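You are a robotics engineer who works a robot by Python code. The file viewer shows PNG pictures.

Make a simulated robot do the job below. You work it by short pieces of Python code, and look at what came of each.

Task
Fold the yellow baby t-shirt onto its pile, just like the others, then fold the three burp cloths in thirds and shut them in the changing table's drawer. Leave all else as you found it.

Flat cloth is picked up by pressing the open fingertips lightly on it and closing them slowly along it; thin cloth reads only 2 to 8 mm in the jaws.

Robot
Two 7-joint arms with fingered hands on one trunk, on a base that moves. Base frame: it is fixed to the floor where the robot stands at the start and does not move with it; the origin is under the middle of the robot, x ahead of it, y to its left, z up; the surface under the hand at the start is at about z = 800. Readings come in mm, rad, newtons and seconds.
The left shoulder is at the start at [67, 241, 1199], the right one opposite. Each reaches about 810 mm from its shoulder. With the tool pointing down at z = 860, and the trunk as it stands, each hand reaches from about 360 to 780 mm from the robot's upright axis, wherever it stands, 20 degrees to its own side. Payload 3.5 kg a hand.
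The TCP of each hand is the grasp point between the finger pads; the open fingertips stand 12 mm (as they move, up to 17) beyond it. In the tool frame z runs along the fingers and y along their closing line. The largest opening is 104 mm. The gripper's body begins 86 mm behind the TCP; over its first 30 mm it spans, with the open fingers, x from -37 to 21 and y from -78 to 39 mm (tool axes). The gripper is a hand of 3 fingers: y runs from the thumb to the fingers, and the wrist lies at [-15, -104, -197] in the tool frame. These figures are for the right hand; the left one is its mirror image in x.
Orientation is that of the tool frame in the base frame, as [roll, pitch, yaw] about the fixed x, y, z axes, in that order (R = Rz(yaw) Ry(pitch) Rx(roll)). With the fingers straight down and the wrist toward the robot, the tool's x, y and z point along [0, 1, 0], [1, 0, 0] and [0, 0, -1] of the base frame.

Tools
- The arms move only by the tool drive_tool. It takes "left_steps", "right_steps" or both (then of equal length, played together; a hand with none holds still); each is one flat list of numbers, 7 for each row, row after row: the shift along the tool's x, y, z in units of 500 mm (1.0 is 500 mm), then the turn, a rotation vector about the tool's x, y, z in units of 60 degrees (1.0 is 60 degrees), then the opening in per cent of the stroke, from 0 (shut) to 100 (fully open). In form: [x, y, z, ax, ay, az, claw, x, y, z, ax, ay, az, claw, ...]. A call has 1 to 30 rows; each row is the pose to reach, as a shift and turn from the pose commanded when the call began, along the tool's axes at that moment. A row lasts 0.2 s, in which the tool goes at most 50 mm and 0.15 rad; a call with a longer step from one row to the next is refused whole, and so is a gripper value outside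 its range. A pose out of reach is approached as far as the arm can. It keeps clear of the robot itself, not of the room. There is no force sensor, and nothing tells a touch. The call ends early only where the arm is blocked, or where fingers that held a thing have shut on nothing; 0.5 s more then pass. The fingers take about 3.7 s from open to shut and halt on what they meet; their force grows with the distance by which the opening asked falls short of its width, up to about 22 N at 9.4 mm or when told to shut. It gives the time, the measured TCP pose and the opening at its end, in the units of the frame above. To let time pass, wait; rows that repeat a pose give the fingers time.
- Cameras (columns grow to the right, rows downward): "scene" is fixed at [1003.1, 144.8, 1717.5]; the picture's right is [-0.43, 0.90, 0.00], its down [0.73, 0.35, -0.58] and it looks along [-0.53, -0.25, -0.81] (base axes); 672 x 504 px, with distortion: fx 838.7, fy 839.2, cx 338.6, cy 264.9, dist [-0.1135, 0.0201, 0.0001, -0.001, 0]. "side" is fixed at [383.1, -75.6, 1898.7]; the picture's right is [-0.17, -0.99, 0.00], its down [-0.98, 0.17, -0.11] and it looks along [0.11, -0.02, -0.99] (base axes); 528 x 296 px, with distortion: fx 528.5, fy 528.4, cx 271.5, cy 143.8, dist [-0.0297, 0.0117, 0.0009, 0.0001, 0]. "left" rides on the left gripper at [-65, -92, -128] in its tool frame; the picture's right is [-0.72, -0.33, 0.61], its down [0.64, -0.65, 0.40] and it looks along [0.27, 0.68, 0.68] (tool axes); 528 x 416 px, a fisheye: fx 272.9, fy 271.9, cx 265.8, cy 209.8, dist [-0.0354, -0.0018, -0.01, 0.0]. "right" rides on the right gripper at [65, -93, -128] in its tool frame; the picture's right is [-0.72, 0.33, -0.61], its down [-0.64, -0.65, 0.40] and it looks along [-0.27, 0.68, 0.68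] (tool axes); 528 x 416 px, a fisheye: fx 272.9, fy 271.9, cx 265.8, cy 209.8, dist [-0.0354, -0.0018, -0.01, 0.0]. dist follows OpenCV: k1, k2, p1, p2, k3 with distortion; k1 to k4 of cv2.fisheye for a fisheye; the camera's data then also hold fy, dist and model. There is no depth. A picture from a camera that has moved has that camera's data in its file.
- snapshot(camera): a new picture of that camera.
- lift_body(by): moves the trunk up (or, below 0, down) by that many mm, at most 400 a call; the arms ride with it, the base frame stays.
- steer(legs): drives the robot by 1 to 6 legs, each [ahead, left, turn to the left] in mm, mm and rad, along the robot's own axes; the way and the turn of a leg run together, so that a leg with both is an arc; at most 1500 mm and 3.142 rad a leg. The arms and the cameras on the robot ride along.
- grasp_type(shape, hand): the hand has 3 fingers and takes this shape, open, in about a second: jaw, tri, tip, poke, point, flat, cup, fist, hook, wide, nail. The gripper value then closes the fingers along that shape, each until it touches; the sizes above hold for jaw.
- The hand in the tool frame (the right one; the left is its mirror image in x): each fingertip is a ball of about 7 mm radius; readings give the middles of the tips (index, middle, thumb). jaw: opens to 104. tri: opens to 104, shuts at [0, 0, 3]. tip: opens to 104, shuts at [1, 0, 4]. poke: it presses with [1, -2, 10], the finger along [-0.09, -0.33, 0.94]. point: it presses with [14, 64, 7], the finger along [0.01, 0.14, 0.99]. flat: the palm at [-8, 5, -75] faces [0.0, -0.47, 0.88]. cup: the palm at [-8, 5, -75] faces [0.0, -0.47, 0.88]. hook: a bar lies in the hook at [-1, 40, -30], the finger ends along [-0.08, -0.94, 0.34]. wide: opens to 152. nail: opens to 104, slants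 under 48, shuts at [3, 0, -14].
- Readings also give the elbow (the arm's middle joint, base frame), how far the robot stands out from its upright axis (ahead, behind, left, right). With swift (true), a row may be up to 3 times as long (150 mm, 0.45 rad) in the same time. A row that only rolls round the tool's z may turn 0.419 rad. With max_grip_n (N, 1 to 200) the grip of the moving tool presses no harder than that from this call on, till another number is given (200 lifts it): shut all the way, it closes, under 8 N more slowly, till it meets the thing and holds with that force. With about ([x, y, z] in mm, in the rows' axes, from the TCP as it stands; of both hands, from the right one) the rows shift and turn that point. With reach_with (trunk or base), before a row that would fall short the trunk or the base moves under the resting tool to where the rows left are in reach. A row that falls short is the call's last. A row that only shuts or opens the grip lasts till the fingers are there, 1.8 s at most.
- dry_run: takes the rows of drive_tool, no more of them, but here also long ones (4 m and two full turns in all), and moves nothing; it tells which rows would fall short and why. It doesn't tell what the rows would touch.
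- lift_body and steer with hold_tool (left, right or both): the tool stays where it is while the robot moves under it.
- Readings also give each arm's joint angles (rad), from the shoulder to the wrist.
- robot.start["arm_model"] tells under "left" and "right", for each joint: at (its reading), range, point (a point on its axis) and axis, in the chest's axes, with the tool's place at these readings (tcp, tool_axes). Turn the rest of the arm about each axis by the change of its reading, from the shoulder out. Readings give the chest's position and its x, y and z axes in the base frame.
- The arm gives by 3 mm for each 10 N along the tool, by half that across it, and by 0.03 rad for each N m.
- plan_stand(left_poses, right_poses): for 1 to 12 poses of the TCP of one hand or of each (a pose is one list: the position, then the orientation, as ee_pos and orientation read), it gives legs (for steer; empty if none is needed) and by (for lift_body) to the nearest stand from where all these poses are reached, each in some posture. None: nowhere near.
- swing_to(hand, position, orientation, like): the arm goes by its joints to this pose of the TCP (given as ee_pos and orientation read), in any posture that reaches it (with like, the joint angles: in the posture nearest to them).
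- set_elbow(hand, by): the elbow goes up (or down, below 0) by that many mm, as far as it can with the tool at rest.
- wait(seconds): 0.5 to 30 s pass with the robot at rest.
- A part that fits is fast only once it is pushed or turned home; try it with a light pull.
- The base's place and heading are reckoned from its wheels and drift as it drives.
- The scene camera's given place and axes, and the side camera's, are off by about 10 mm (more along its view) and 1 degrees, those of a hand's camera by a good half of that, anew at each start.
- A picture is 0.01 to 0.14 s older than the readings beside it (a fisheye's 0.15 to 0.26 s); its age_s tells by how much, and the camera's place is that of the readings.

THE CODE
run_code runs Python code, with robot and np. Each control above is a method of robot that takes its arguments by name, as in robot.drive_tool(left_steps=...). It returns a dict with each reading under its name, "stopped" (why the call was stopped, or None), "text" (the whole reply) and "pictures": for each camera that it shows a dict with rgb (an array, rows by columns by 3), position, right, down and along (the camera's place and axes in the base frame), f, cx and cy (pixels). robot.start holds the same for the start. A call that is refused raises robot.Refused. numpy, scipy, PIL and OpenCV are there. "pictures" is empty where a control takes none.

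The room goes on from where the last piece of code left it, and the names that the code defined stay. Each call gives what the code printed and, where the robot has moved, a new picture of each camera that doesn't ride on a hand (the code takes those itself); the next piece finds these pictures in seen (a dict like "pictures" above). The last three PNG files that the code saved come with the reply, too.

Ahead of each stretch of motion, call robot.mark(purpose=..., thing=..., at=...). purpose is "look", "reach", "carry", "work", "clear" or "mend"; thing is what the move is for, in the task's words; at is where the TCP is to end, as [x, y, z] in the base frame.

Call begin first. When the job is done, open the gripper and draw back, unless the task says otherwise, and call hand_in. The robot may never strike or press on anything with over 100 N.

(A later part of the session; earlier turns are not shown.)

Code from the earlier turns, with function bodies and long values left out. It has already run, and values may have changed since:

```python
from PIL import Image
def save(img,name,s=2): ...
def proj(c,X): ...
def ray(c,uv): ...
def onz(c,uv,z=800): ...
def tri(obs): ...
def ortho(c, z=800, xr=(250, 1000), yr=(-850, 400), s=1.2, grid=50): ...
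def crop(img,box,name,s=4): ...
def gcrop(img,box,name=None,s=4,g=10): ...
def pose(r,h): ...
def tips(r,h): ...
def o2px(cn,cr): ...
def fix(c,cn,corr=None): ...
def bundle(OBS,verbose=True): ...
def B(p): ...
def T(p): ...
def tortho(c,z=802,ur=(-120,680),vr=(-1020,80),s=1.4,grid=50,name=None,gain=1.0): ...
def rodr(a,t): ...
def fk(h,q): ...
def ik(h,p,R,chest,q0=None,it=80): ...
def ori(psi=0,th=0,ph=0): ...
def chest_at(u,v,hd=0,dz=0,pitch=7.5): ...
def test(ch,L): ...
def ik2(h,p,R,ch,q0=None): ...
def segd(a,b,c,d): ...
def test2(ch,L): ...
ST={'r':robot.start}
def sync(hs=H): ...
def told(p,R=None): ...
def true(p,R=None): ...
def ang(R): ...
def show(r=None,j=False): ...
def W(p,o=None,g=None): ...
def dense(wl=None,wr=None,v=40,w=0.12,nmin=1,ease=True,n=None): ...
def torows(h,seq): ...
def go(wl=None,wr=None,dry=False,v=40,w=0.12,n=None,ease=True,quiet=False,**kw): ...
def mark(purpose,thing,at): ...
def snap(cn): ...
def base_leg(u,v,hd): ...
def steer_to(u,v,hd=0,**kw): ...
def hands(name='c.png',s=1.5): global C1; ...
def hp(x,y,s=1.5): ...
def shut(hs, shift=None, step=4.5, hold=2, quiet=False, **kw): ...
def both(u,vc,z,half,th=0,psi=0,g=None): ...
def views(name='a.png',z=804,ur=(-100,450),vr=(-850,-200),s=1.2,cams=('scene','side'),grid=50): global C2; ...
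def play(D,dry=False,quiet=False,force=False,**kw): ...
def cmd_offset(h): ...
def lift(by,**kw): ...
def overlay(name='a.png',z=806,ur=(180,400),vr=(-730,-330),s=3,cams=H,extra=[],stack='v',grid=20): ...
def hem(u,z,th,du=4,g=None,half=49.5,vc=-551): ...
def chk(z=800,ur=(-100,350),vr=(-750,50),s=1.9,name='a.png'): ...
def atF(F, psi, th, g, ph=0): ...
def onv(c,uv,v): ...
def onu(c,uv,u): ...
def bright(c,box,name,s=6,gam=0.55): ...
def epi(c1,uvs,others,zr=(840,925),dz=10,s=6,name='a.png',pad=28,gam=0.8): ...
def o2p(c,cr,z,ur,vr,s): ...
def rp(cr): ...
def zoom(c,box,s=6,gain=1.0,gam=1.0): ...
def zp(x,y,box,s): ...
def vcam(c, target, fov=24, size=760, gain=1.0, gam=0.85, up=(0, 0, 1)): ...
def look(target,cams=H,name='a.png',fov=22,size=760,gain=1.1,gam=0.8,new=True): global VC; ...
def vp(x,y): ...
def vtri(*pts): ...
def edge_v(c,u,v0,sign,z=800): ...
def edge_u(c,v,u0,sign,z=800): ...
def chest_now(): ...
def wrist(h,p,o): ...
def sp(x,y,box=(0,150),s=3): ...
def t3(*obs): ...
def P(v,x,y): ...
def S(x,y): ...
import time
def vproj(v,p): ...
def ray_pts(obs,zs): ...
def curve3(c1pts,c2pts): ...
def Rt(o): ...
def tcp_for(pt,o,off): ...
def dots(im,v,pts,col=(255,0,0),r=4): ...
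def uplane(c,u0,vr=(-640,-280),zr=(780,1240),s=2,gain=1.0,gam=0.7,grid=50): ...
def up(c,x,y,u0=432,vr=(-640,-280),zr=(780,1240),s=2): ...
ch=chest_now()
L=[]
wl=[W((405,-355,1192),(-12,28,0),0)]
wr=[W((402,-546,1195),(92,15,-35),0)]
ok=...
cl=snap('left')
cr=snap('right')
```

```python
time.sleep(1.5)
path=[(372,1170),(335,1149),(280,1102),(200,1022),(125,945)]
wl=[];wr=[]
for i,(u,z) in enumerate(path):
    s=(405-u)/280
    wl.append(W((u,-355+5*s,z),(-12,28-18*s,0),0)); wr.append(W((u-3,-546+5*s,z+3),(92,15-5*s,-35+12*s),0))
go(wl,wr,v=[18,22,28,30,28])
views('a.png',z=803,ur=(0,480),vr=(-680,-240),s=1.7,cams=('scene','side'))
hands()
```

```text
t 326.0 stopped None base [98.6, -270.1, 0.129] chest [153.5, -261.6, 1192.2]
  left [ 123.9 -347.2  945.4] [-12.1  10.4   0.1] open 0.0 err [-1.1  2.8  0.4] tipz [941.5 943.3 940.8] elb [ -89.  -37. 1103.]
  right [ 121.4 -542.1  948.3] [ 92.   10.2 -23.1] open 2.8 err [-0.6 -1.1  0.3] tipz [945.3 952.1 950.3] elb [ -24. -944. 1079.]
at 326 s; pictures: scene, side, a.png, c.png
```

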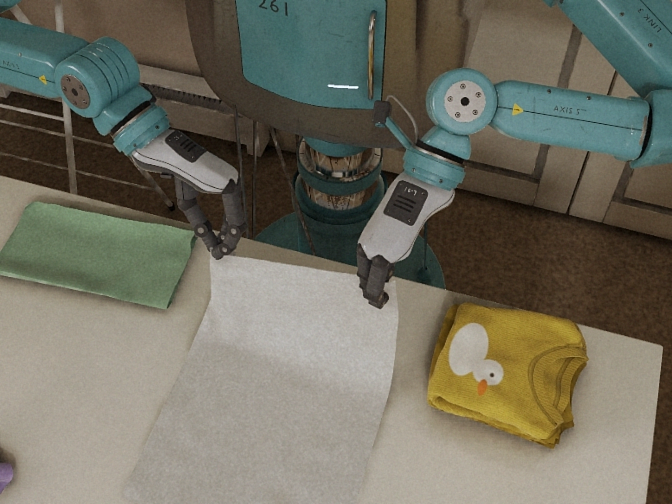

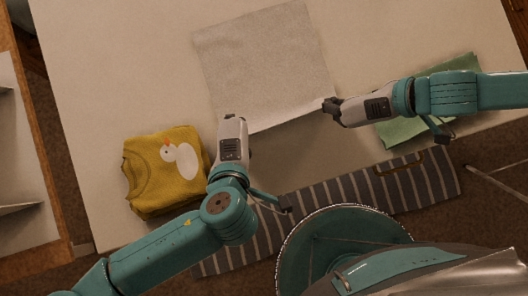

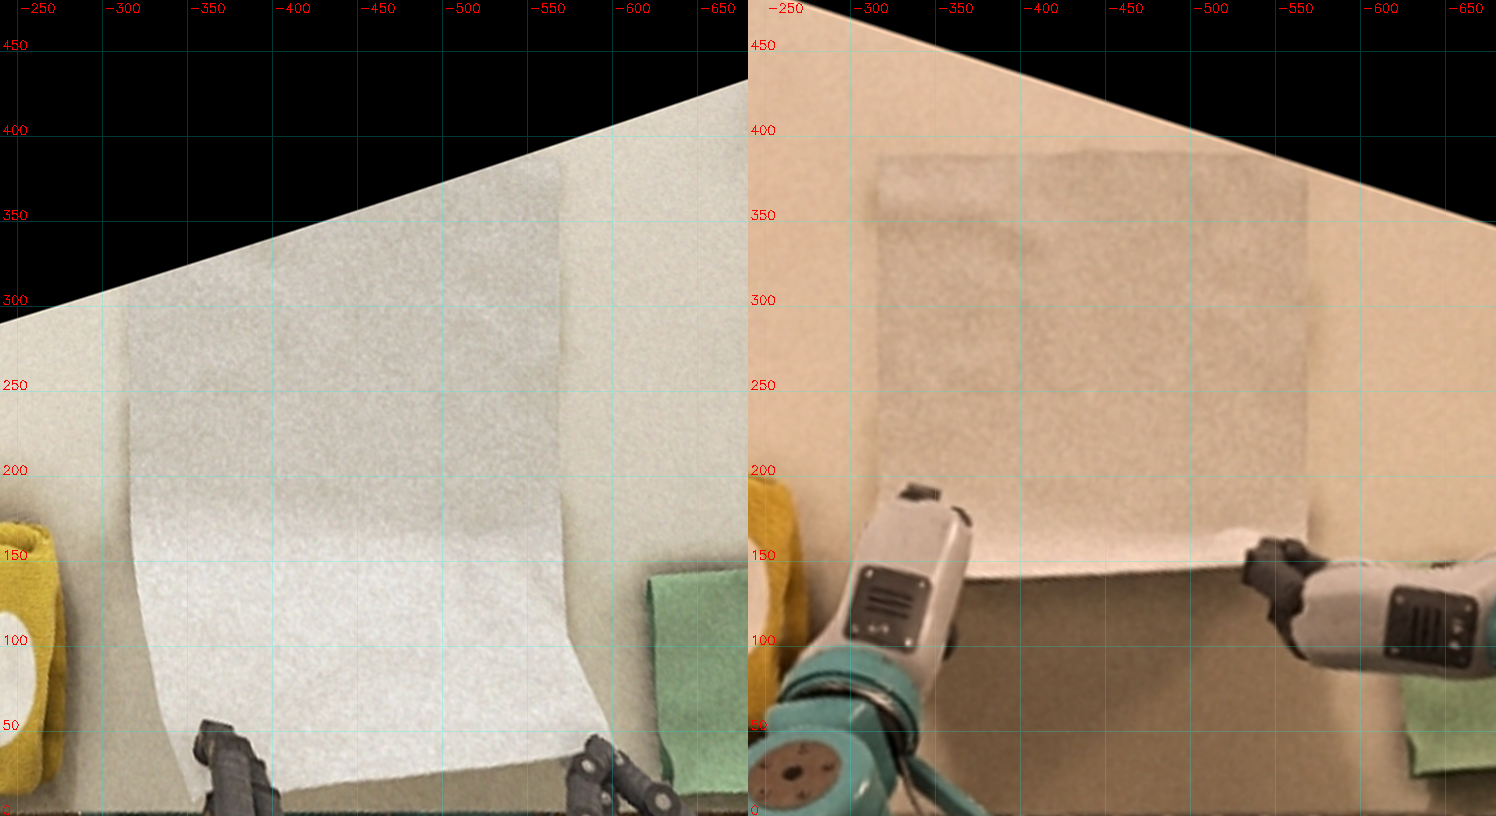

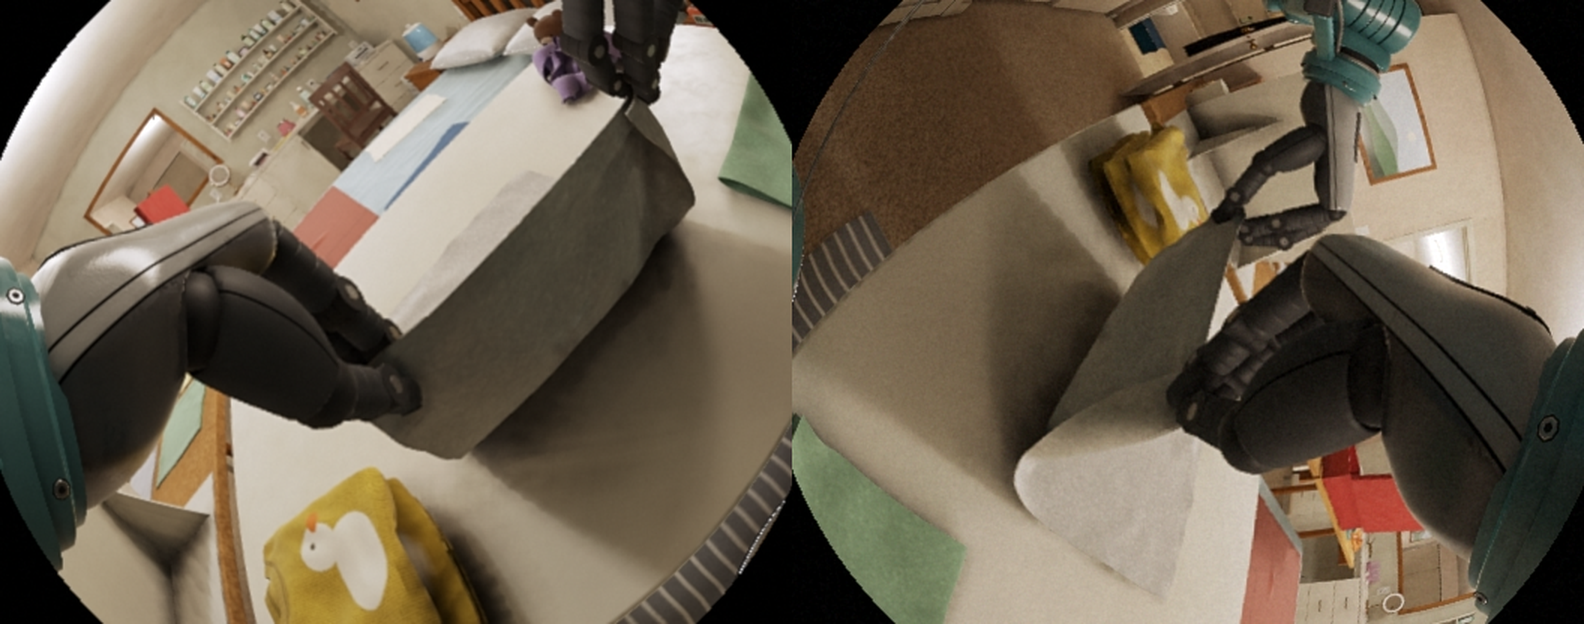

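```python
wl=[W((128,-347,918),(-12,4,0),0),W((172,-344,880),(-10,-6,0),0),W((222,-343,848),(-8,-15,0),0),W((245,-343,826),(-6,-18,0),0)]
wr=[W((128,-538,921),(90,8,-15),0),W((175,-535,883),(88,5,-5),0),W((226,-534,850),(85,3,3),0),W((250,-534,827),(82,0,6),0)]
ok=go(wl,wr,dry=True,v=22)
if ok:
    mark('work','grey burp cloth: fold the near third',(250,-534,827))
    go(wl,wr,v=[22,24,22,14])
    views('a.png',z=806,ur=(60,420),vr=(-640,-260),s=2,cams=('scene','side'))
    hands()
```

```text
10 rows: every row is in reach
t 328.8 stopped None base [98.6, -270.1, 0.129] chest [153.5, -261.6, 1191.7]
  left [ 244.  -340.4  826.6] [ -5.9 -17.8   0.1] open 0.0 err [-1.   2.6  0.6] tipz [820.4 822.2 825.4] elb [  -1. -136. 1075.]
  right [ 249.1 -534.4  827.7] [82.   0.4  5.9] open 2.8 err [-0.9 -0.4  0.7] tipz [824.6 823.5 828. ] elb [  35. -789. 1068.]
at 329 s; pictures: scene, side, a.png, c.png
```

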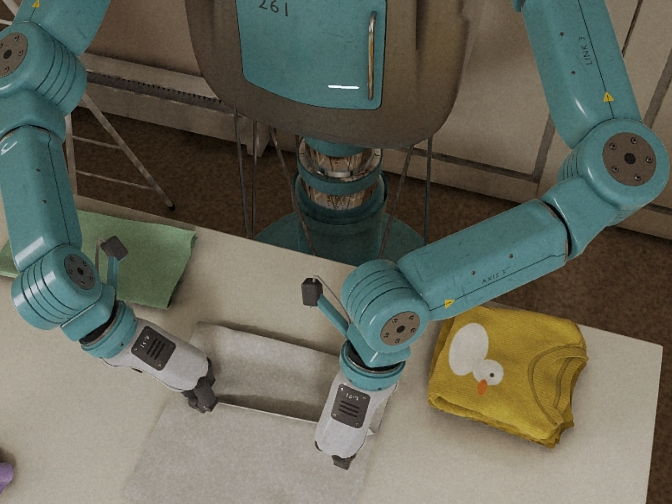

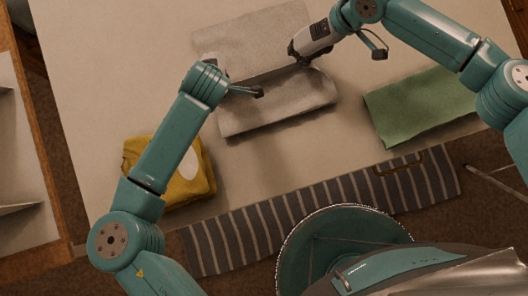

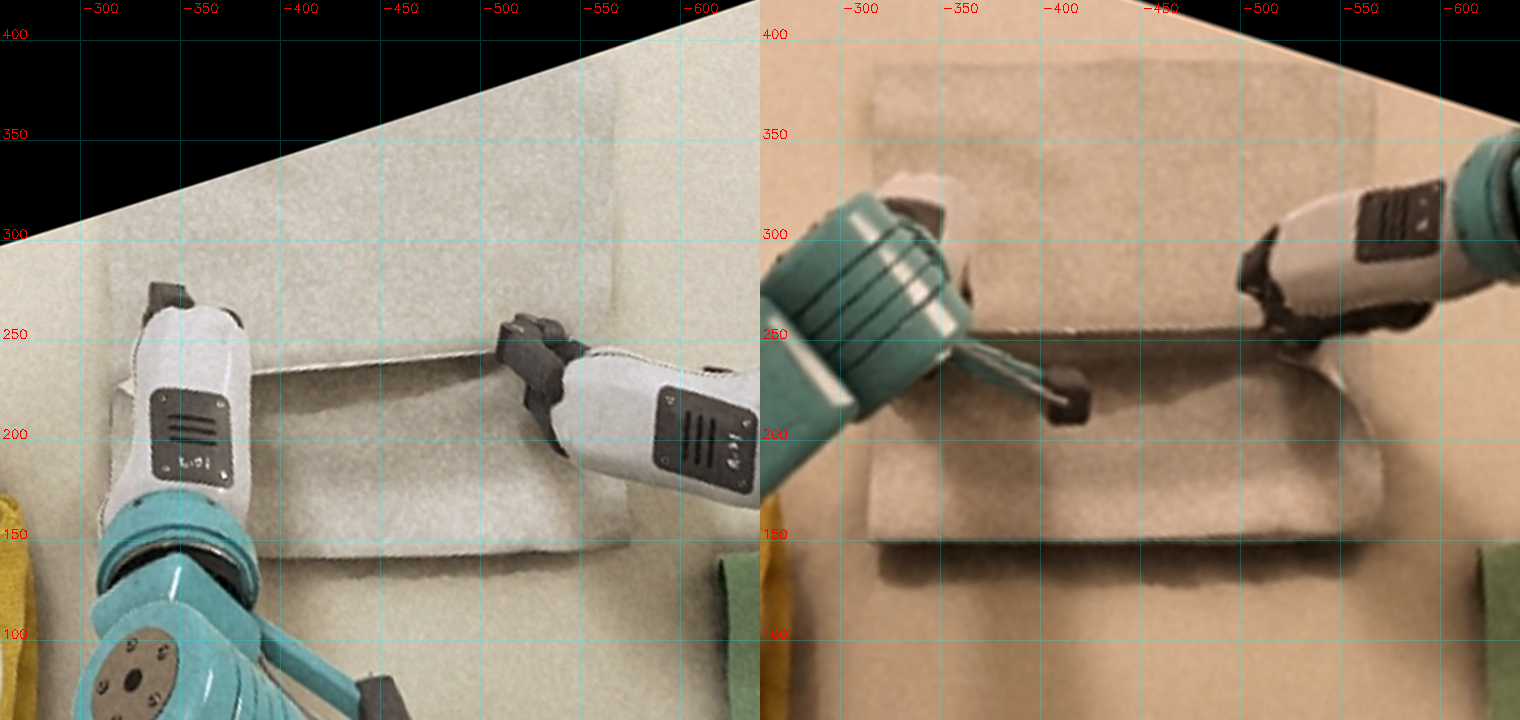

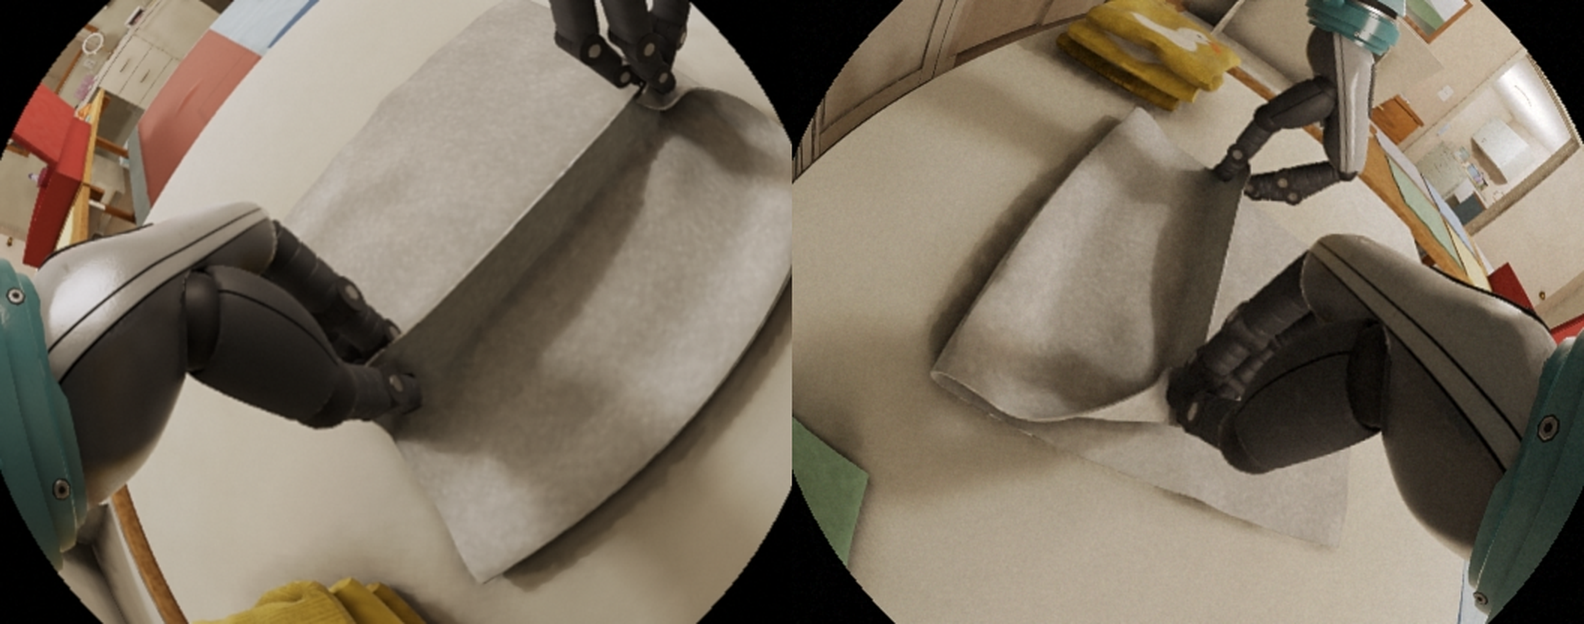

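```python
wl=[W((228,-343,848),(-6,-18,0),0),W((203,-343,850),(-6,-18,0),0),W((213,-343,826),(-6,-18,0),0)]
wr=[W((233,-534,849),(82,0,6),0),W((208,-534,851),(82,0,6),0),W((218,-534,827),(82,0,6),0)]
go(wl,wr,v=14)
views('a.png',z=808,ur=(60,420),vr=(-640,-260),s=2,cams=('scene','side'))
hands()
```

```text
t 330.7 stopped None base [98.6, -270.1, 0.129] chest [153.5, -261.7, 1192.1]
  left [ 211.8 -340.9  826.7] [ -5.9 -17.8   0.1] open 0.0 err [-1.2  2.1  0.7] tipz [820.5 822.3 825.5] elb [ -14. -117. 1075.]
  right [ 217.3 -534.9  827.3] [82.1  0.3  5.9] open 2.8 err [-0.7 -0.9  0.3] tipz [824.2 823.1 827.6] elb [  26. -823. 1061.]
at 331 s; pictures: scene, side, a.png, c.png
```

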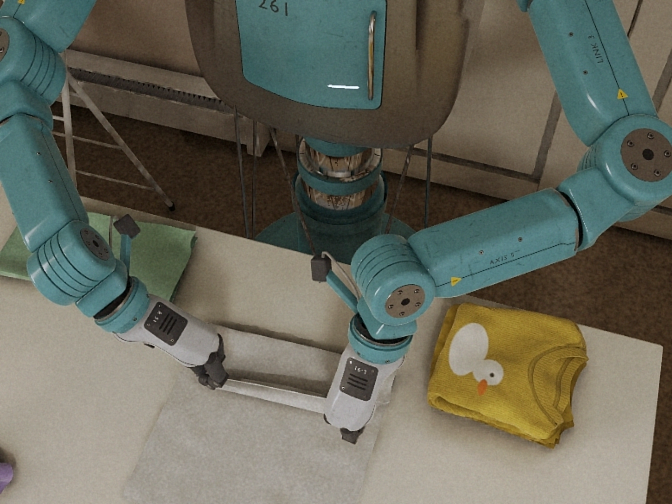

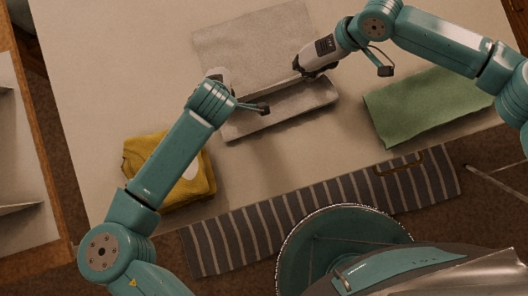

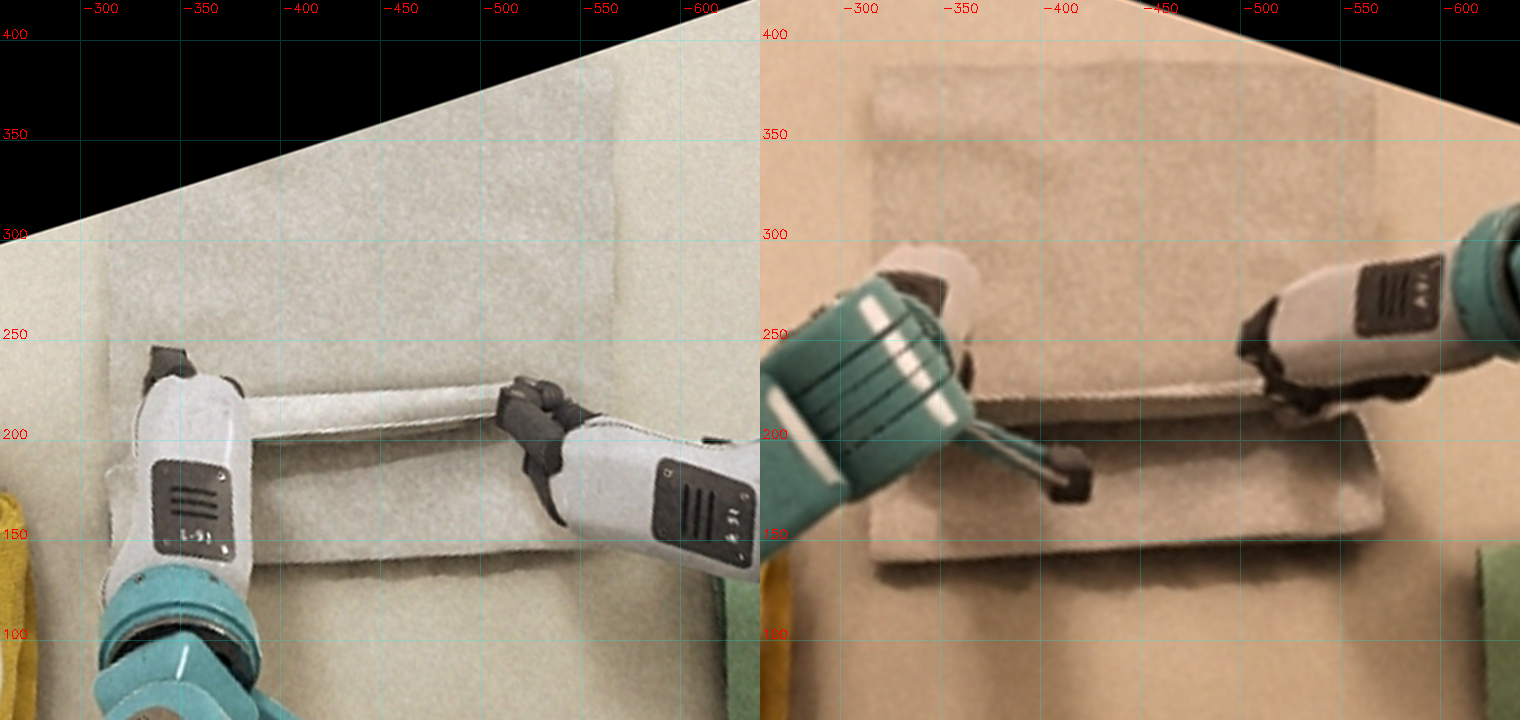

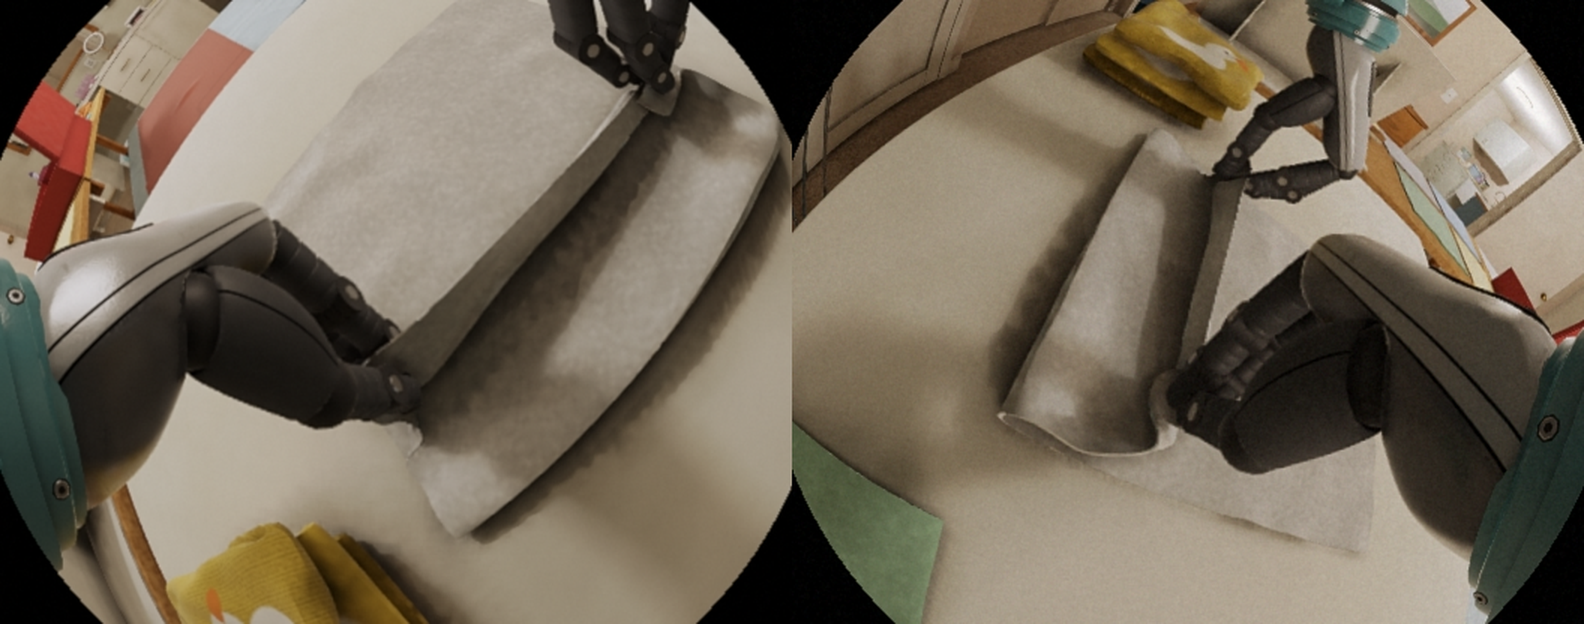

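```python
P_=[(205,865,-14),(160,912,-4),(105,912,6),(82,886,6),(135,880,-4),(188,856,-14),(215,826,-18)]
wl=[W((u,-343,z),(-8,t,0),0) for u,z,t in P_]
wr=[W((u+3,-535,z+2),(78,3,-t*0.6-5),0) for u,z,t in P_]
wr[-1]=W((218,-534,827),(78,0,6),0)
ok=go(wl,wr,dry=True,v=24)
test2(chest_now(),[('near',wl[3][0],wl[3][1],wr[3][0],wr[3][1])])
```

```text
16 rows: left hand would fall short: row 9 (row 9: joint 4 at its end (1 is at the shoulder); short by 22.0 mm and 0.0 rad; another posture of the arm reaches the last pose; with reach_with the robot looks for a place from which the rows are in reach)
near | l e5 [0.4, 0.8, -0.7, 2.5, 0.3, -1.5, 0.9] el[-159, -77, 984] | r e0 [0.7, 0.4, -0.8, 2.1, 0.8, -1.4, -0.3] el[-76, -862, 955] gap 192
at 331 s; pictures: scene, side
```

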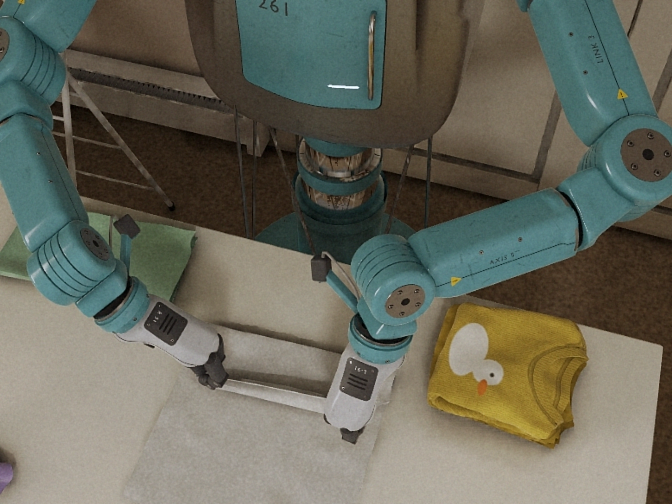

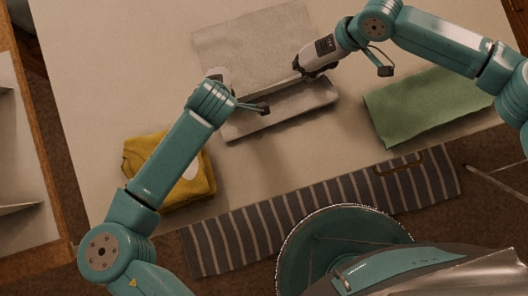

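```python
P_=[(205,865,-16),(160,912,-12),(108,910,-10),(86,882,-10),(135,878,-12),(188,856,-16),(215,826,-18)]
wl=[W((u,-343,z),(-12,t,0),0) for u,z,t in P_]
wr=[W((u+3,-535,z+2),(72,0,2),0) for u,z,t in P_]
wr[-1]=W((218,-534,827),(76,0,6),0)
ok=go(wl,wr,dry=True,v=24)
if ok:
    go(wl[:4],wr[:4],v=24)
    go(wl[4:],wr[4:],v=[22,22,14])
    views('a.png',z=808,ur=(60,420),vr=(-640,-260),s=2,cams=('scene','side'))
    hands()
```

```text
16 rows: every row is in reach
t 333.2 stopped None base [98.6, -270.1, 0.129] chest [153.9, -261.7, 1190.9]
  left [  84.7 -340.9  883.1] [-11.8  -9.7  -0.1] open 0.0 err [-1.3  2.1  1.1] tipz [877.4 879.1 880.9] elb [ -75.  -48. 1093.]
  right [  88.7 -535.9  884.4] [72.1  0.1  2. ] open 2.8 err [-0.3 -0.9  0.4] tipz [881.1 881.  885. ] elb [   1. -912. 1080.]
t 335.6 stopped None base [98.6, -270.1, 0.129] chest [153.7, -261.7, 1191.3]
  left [ 214.2 -340.7  827.1] [-12.  -17.8   0.1] open 0.0 err [-0.8  2.3  1.1] tipz [820.9 822.7 825.9] elb [ -13. -117. 1076.]
  right [ 217.6 -534.2  827.6] [76.2  0.2  6.2] open 2.8 err [-0.4 -0.2  0.6] tipz [825.5 823.3 827.9] elb [  25. -833. 1062.]
at 336 s; pictures: scene, side, a.png, c.png
```

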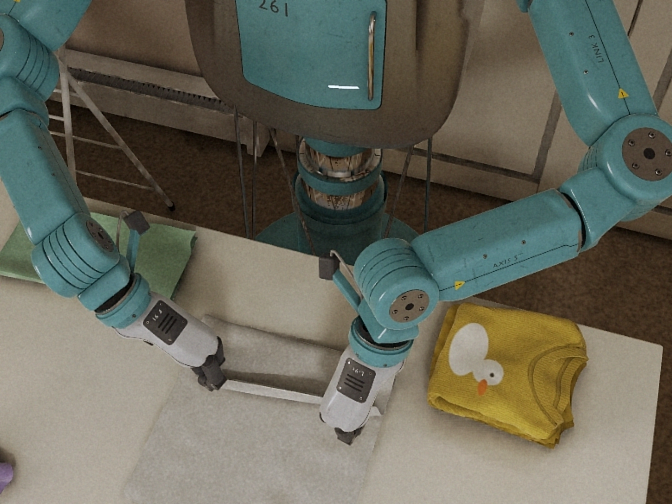

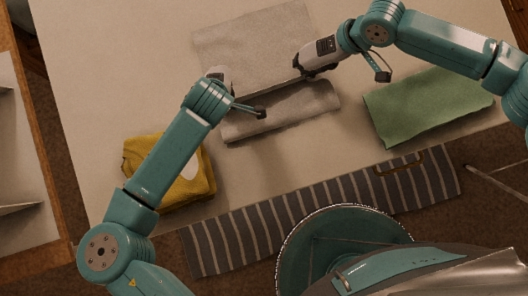

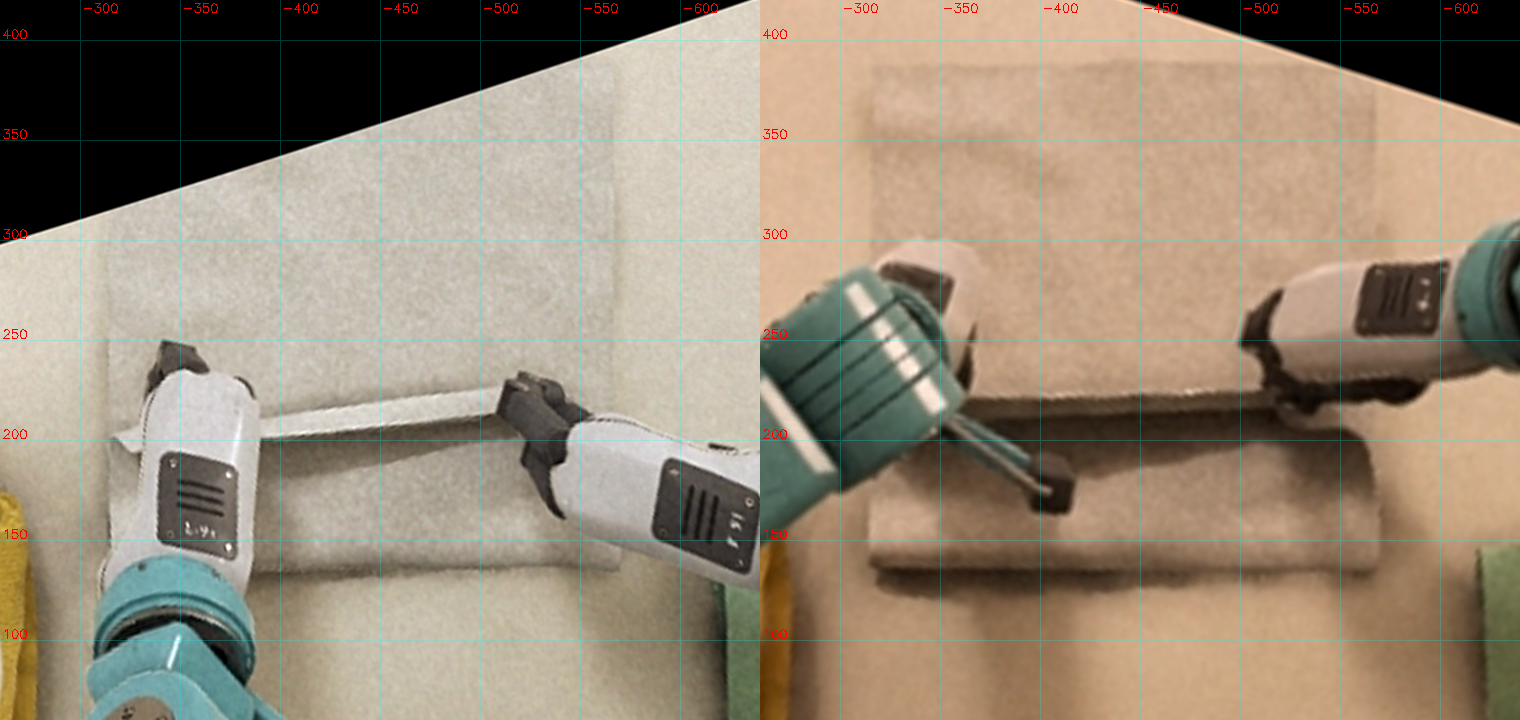

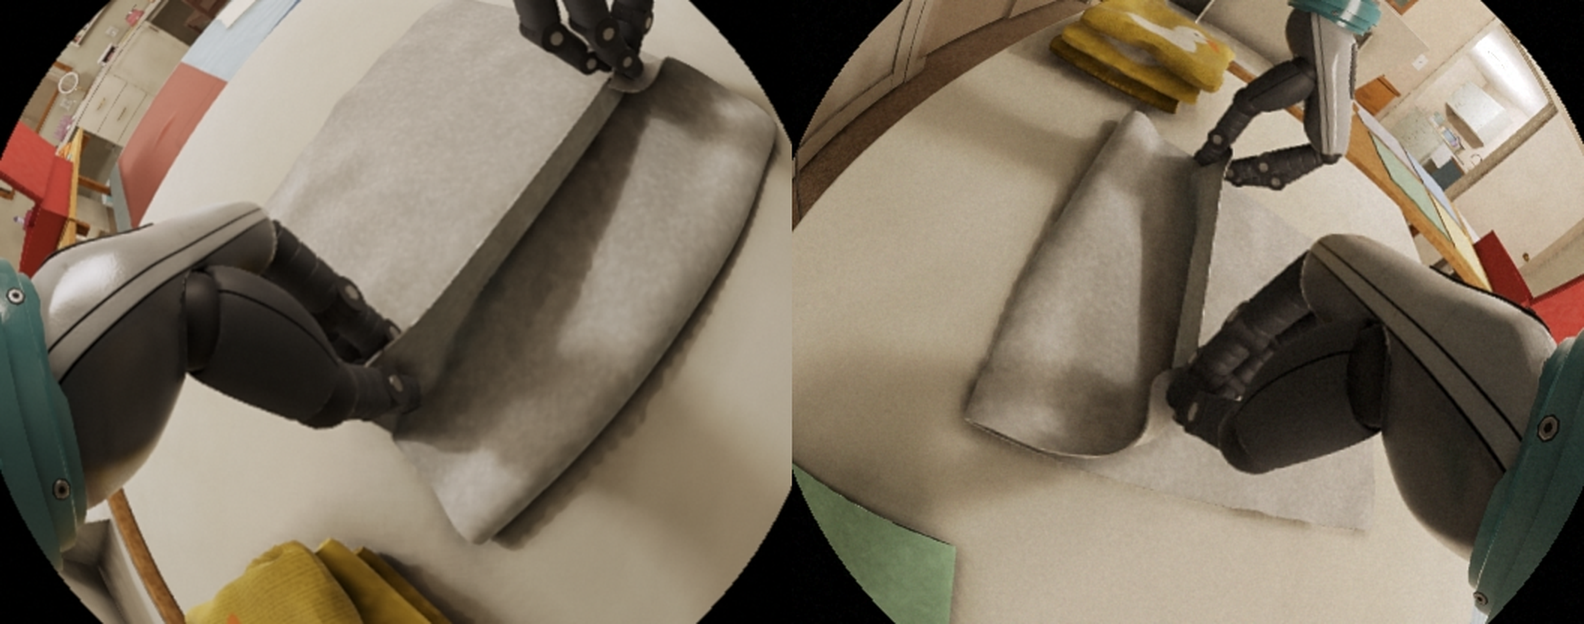

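```python
go([W((238,-343,821),(-8,-18,0),0)],[W((242,-534,821),(76,0,6),0)],v=10,quiet=True)
go([W((238,-343,821),(-8,-18,0),20),W((242,-343,824),(-8,-12,0),40)],[W((242,-534,821),(76,0,6),20),W((243,-536,823),(76,0,4),40)],v=10)
views('a.png',z=808,ur=(60,420),vr=(-640,-260),s=2,cams=('scene','side'))
hands()
```

```text
t 340.2 stopped None base [98.6, -270.1, 0.129] chest [153.7, -261.6, 1191.3]
  left [ 241.  -340.1  825.1] [ -7.8 -11.9   0.1] open 39.3 err [-1.   2.9  1.1] tipz [814.6 816.  827.9] elb [ -14. -120. 1071.]
  right [ 242.8 -536.3  823.5] [76.2  0.2  4.2] open 41.4 err [-0.2 -0.3  0.5] tipz [820.5 818.1 820.7] elb [  29. -817. 1063.]
at 340 s; pictures: scene, side, a.png, c.png
```

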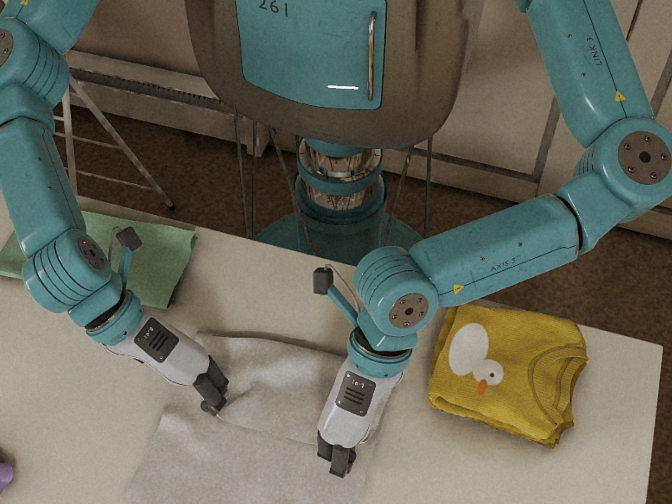

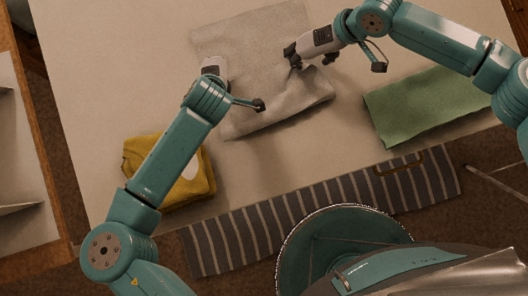

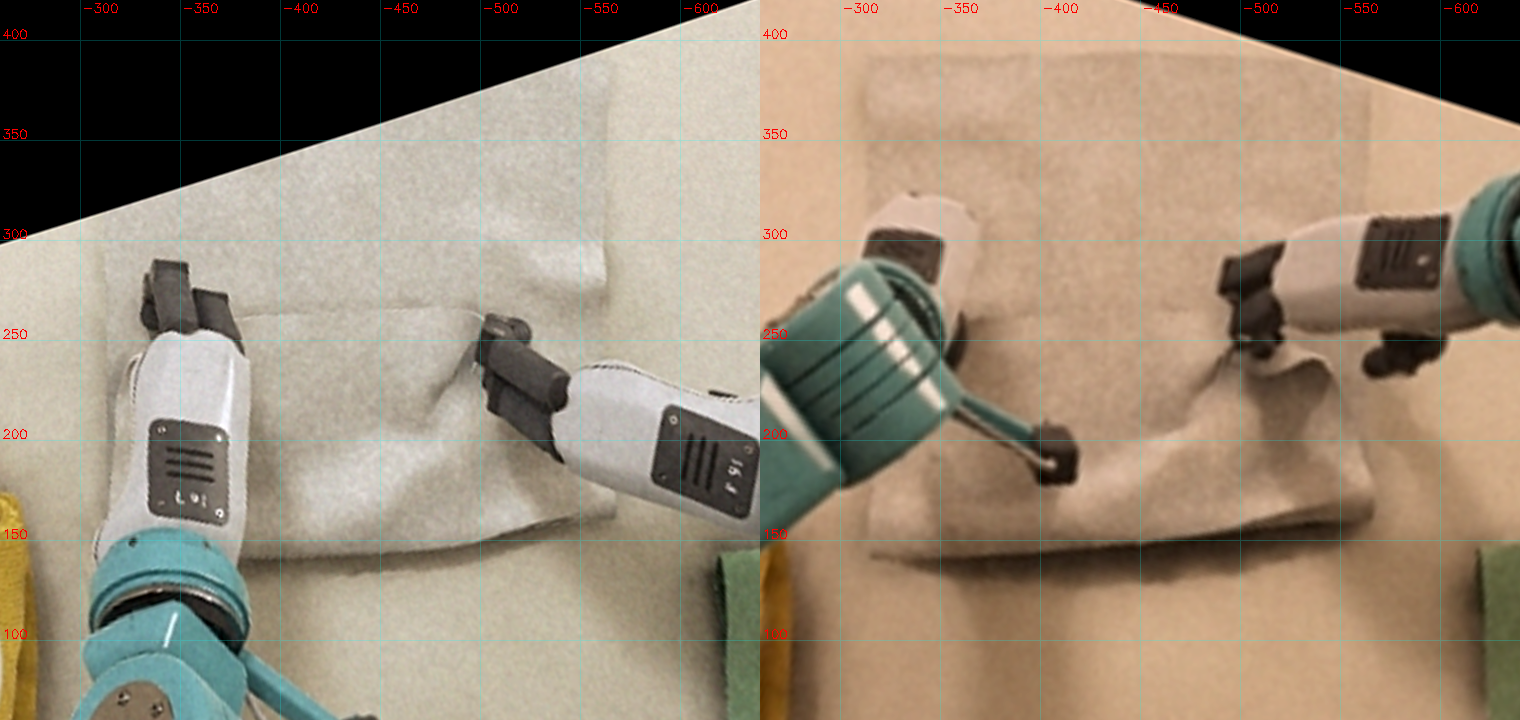

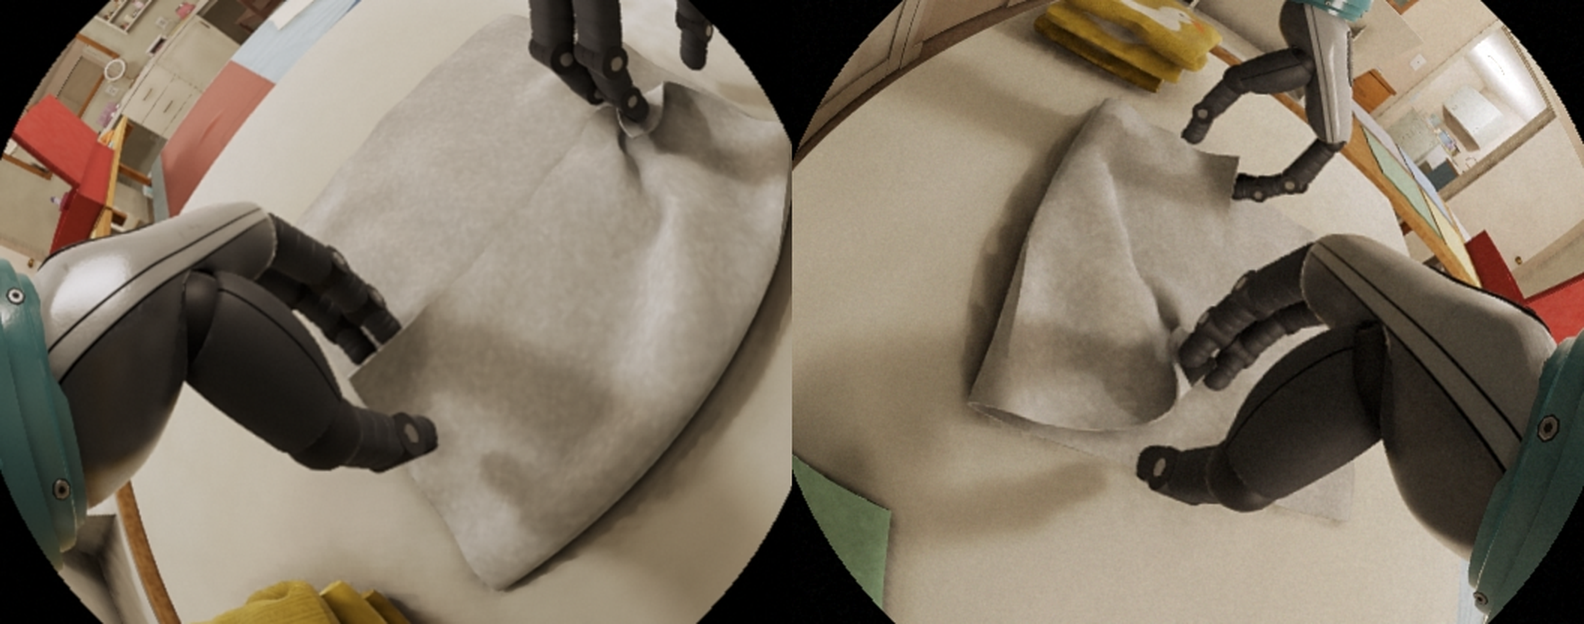

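```python
look((240,-520,818),cams=['left','right'],name='a.png',fov=17,gain=1.0,gam=1.0)
sc=snap('scene'); sd=snap('side')
im1,v1=vcam(sc,(240,-520,815),fov=5.5,size=760,gain=1.5,gam=1.4,up=(1,0,0)); im2,v2=vcam(sd,(240,-520,815),fov=5.5,size=760,gain=1.5,gam=1.4,up=(1,0,0))
Image.fromarray(np.hstack([im1,im2])).save('b.png')
print(np.round(T(true(tips(ST['r'],'right'))),1))
```

```text
[[ 243.4 -507.1  820.5]
 [ 259.7 -511.5  818.1]
 [ 236.  -564.2  820.7]]
at 340 s; pictures: a.png, b.png
```

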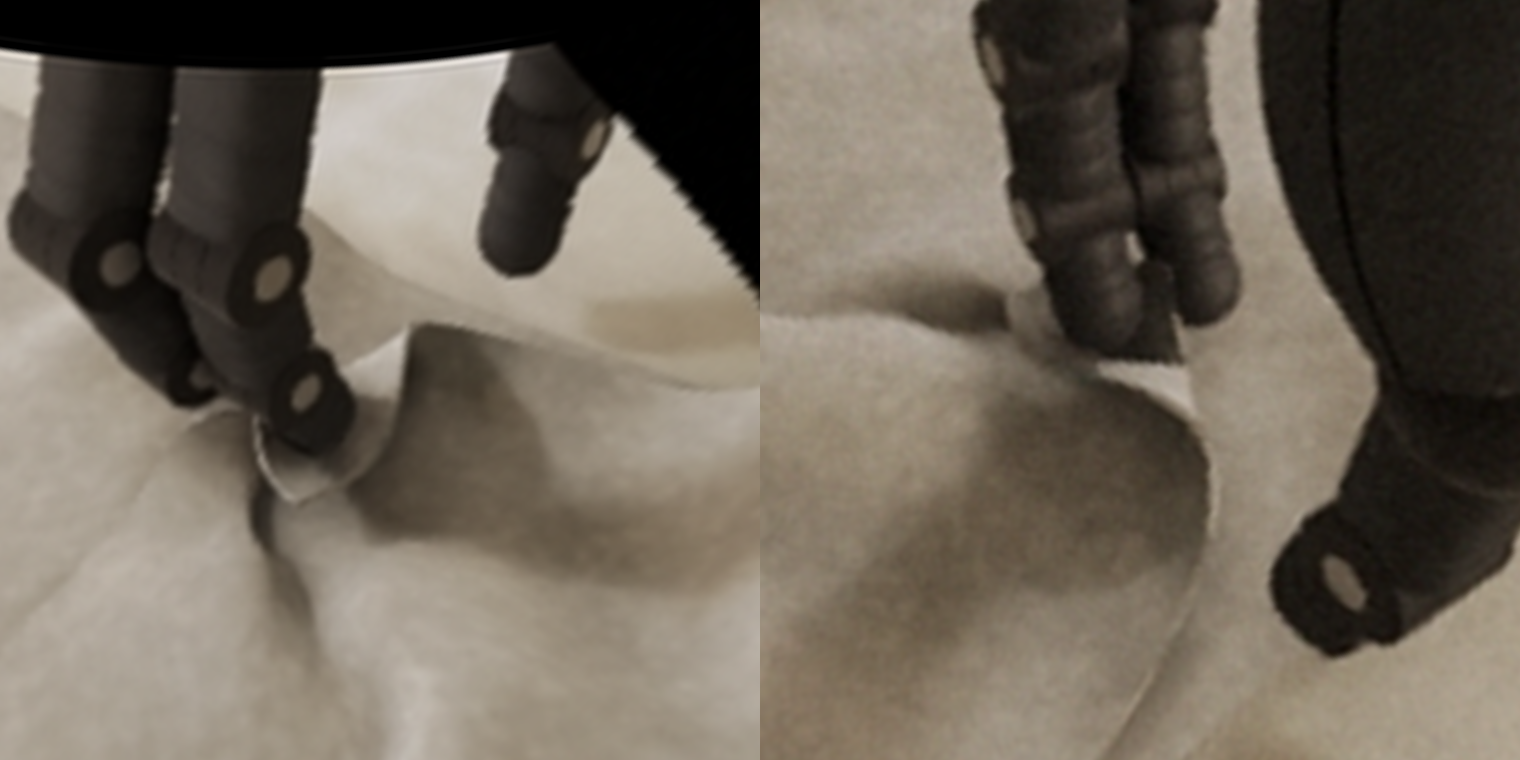

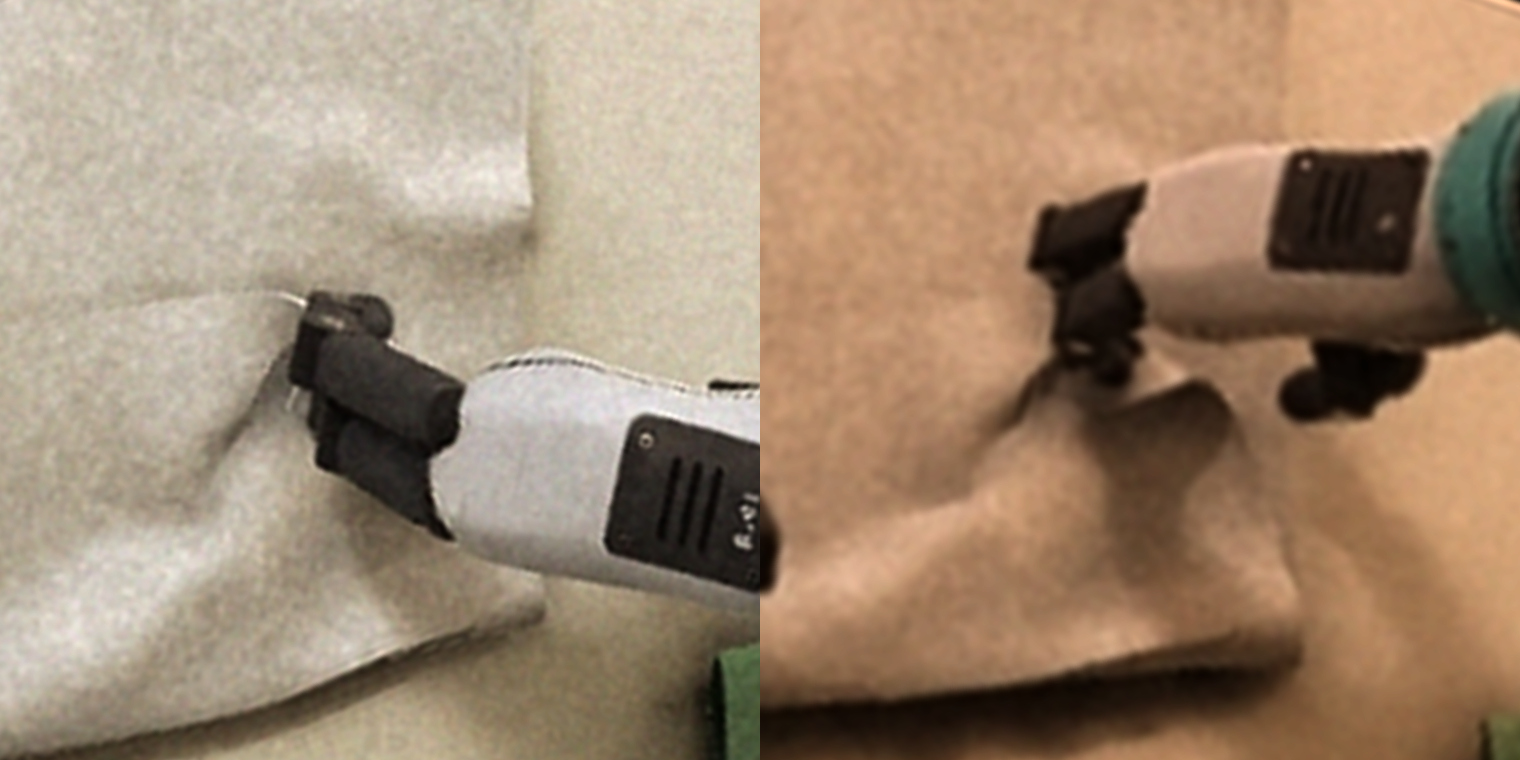

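```python
go([W((258,-343,821),(-6,0,0),42),W((280,-343,820),(-4,8,0),42),W((296,-343,823),(-4,8,0),42)],
   [W((246,-556,822),(76,0,2),42),W((250,-578,822),(76,0,0),42),W((254,-598,826),(76,0,0),42)],v=10)
views('a.png',z=808,ur=(60,420),vr=(-640,-260),s=2,cams=('scene','side'))
hands()
```

```text
t 342.6 stopped None base [98.6, -270.1, 0.129] chest [153.9, -261.6, 1190.8]
  left [ 294.6 -340.   824.2] [-4.   8.2 -0. ] open 41.4 err [-1.4  3.   1.2] tipz [824.2 823.8 817. ] elb [ -27. -117. 1051.]
  right [ 253.3 -598.7  826.2] [76.1  0.2  0.2] open 41.9 err [-0.7 -0.7  0.2] tipz [822.4 821.6 822.7] elb [  18. -865. 1067.]
at 343 s; pictures: scene, side, a.png, c.png
```

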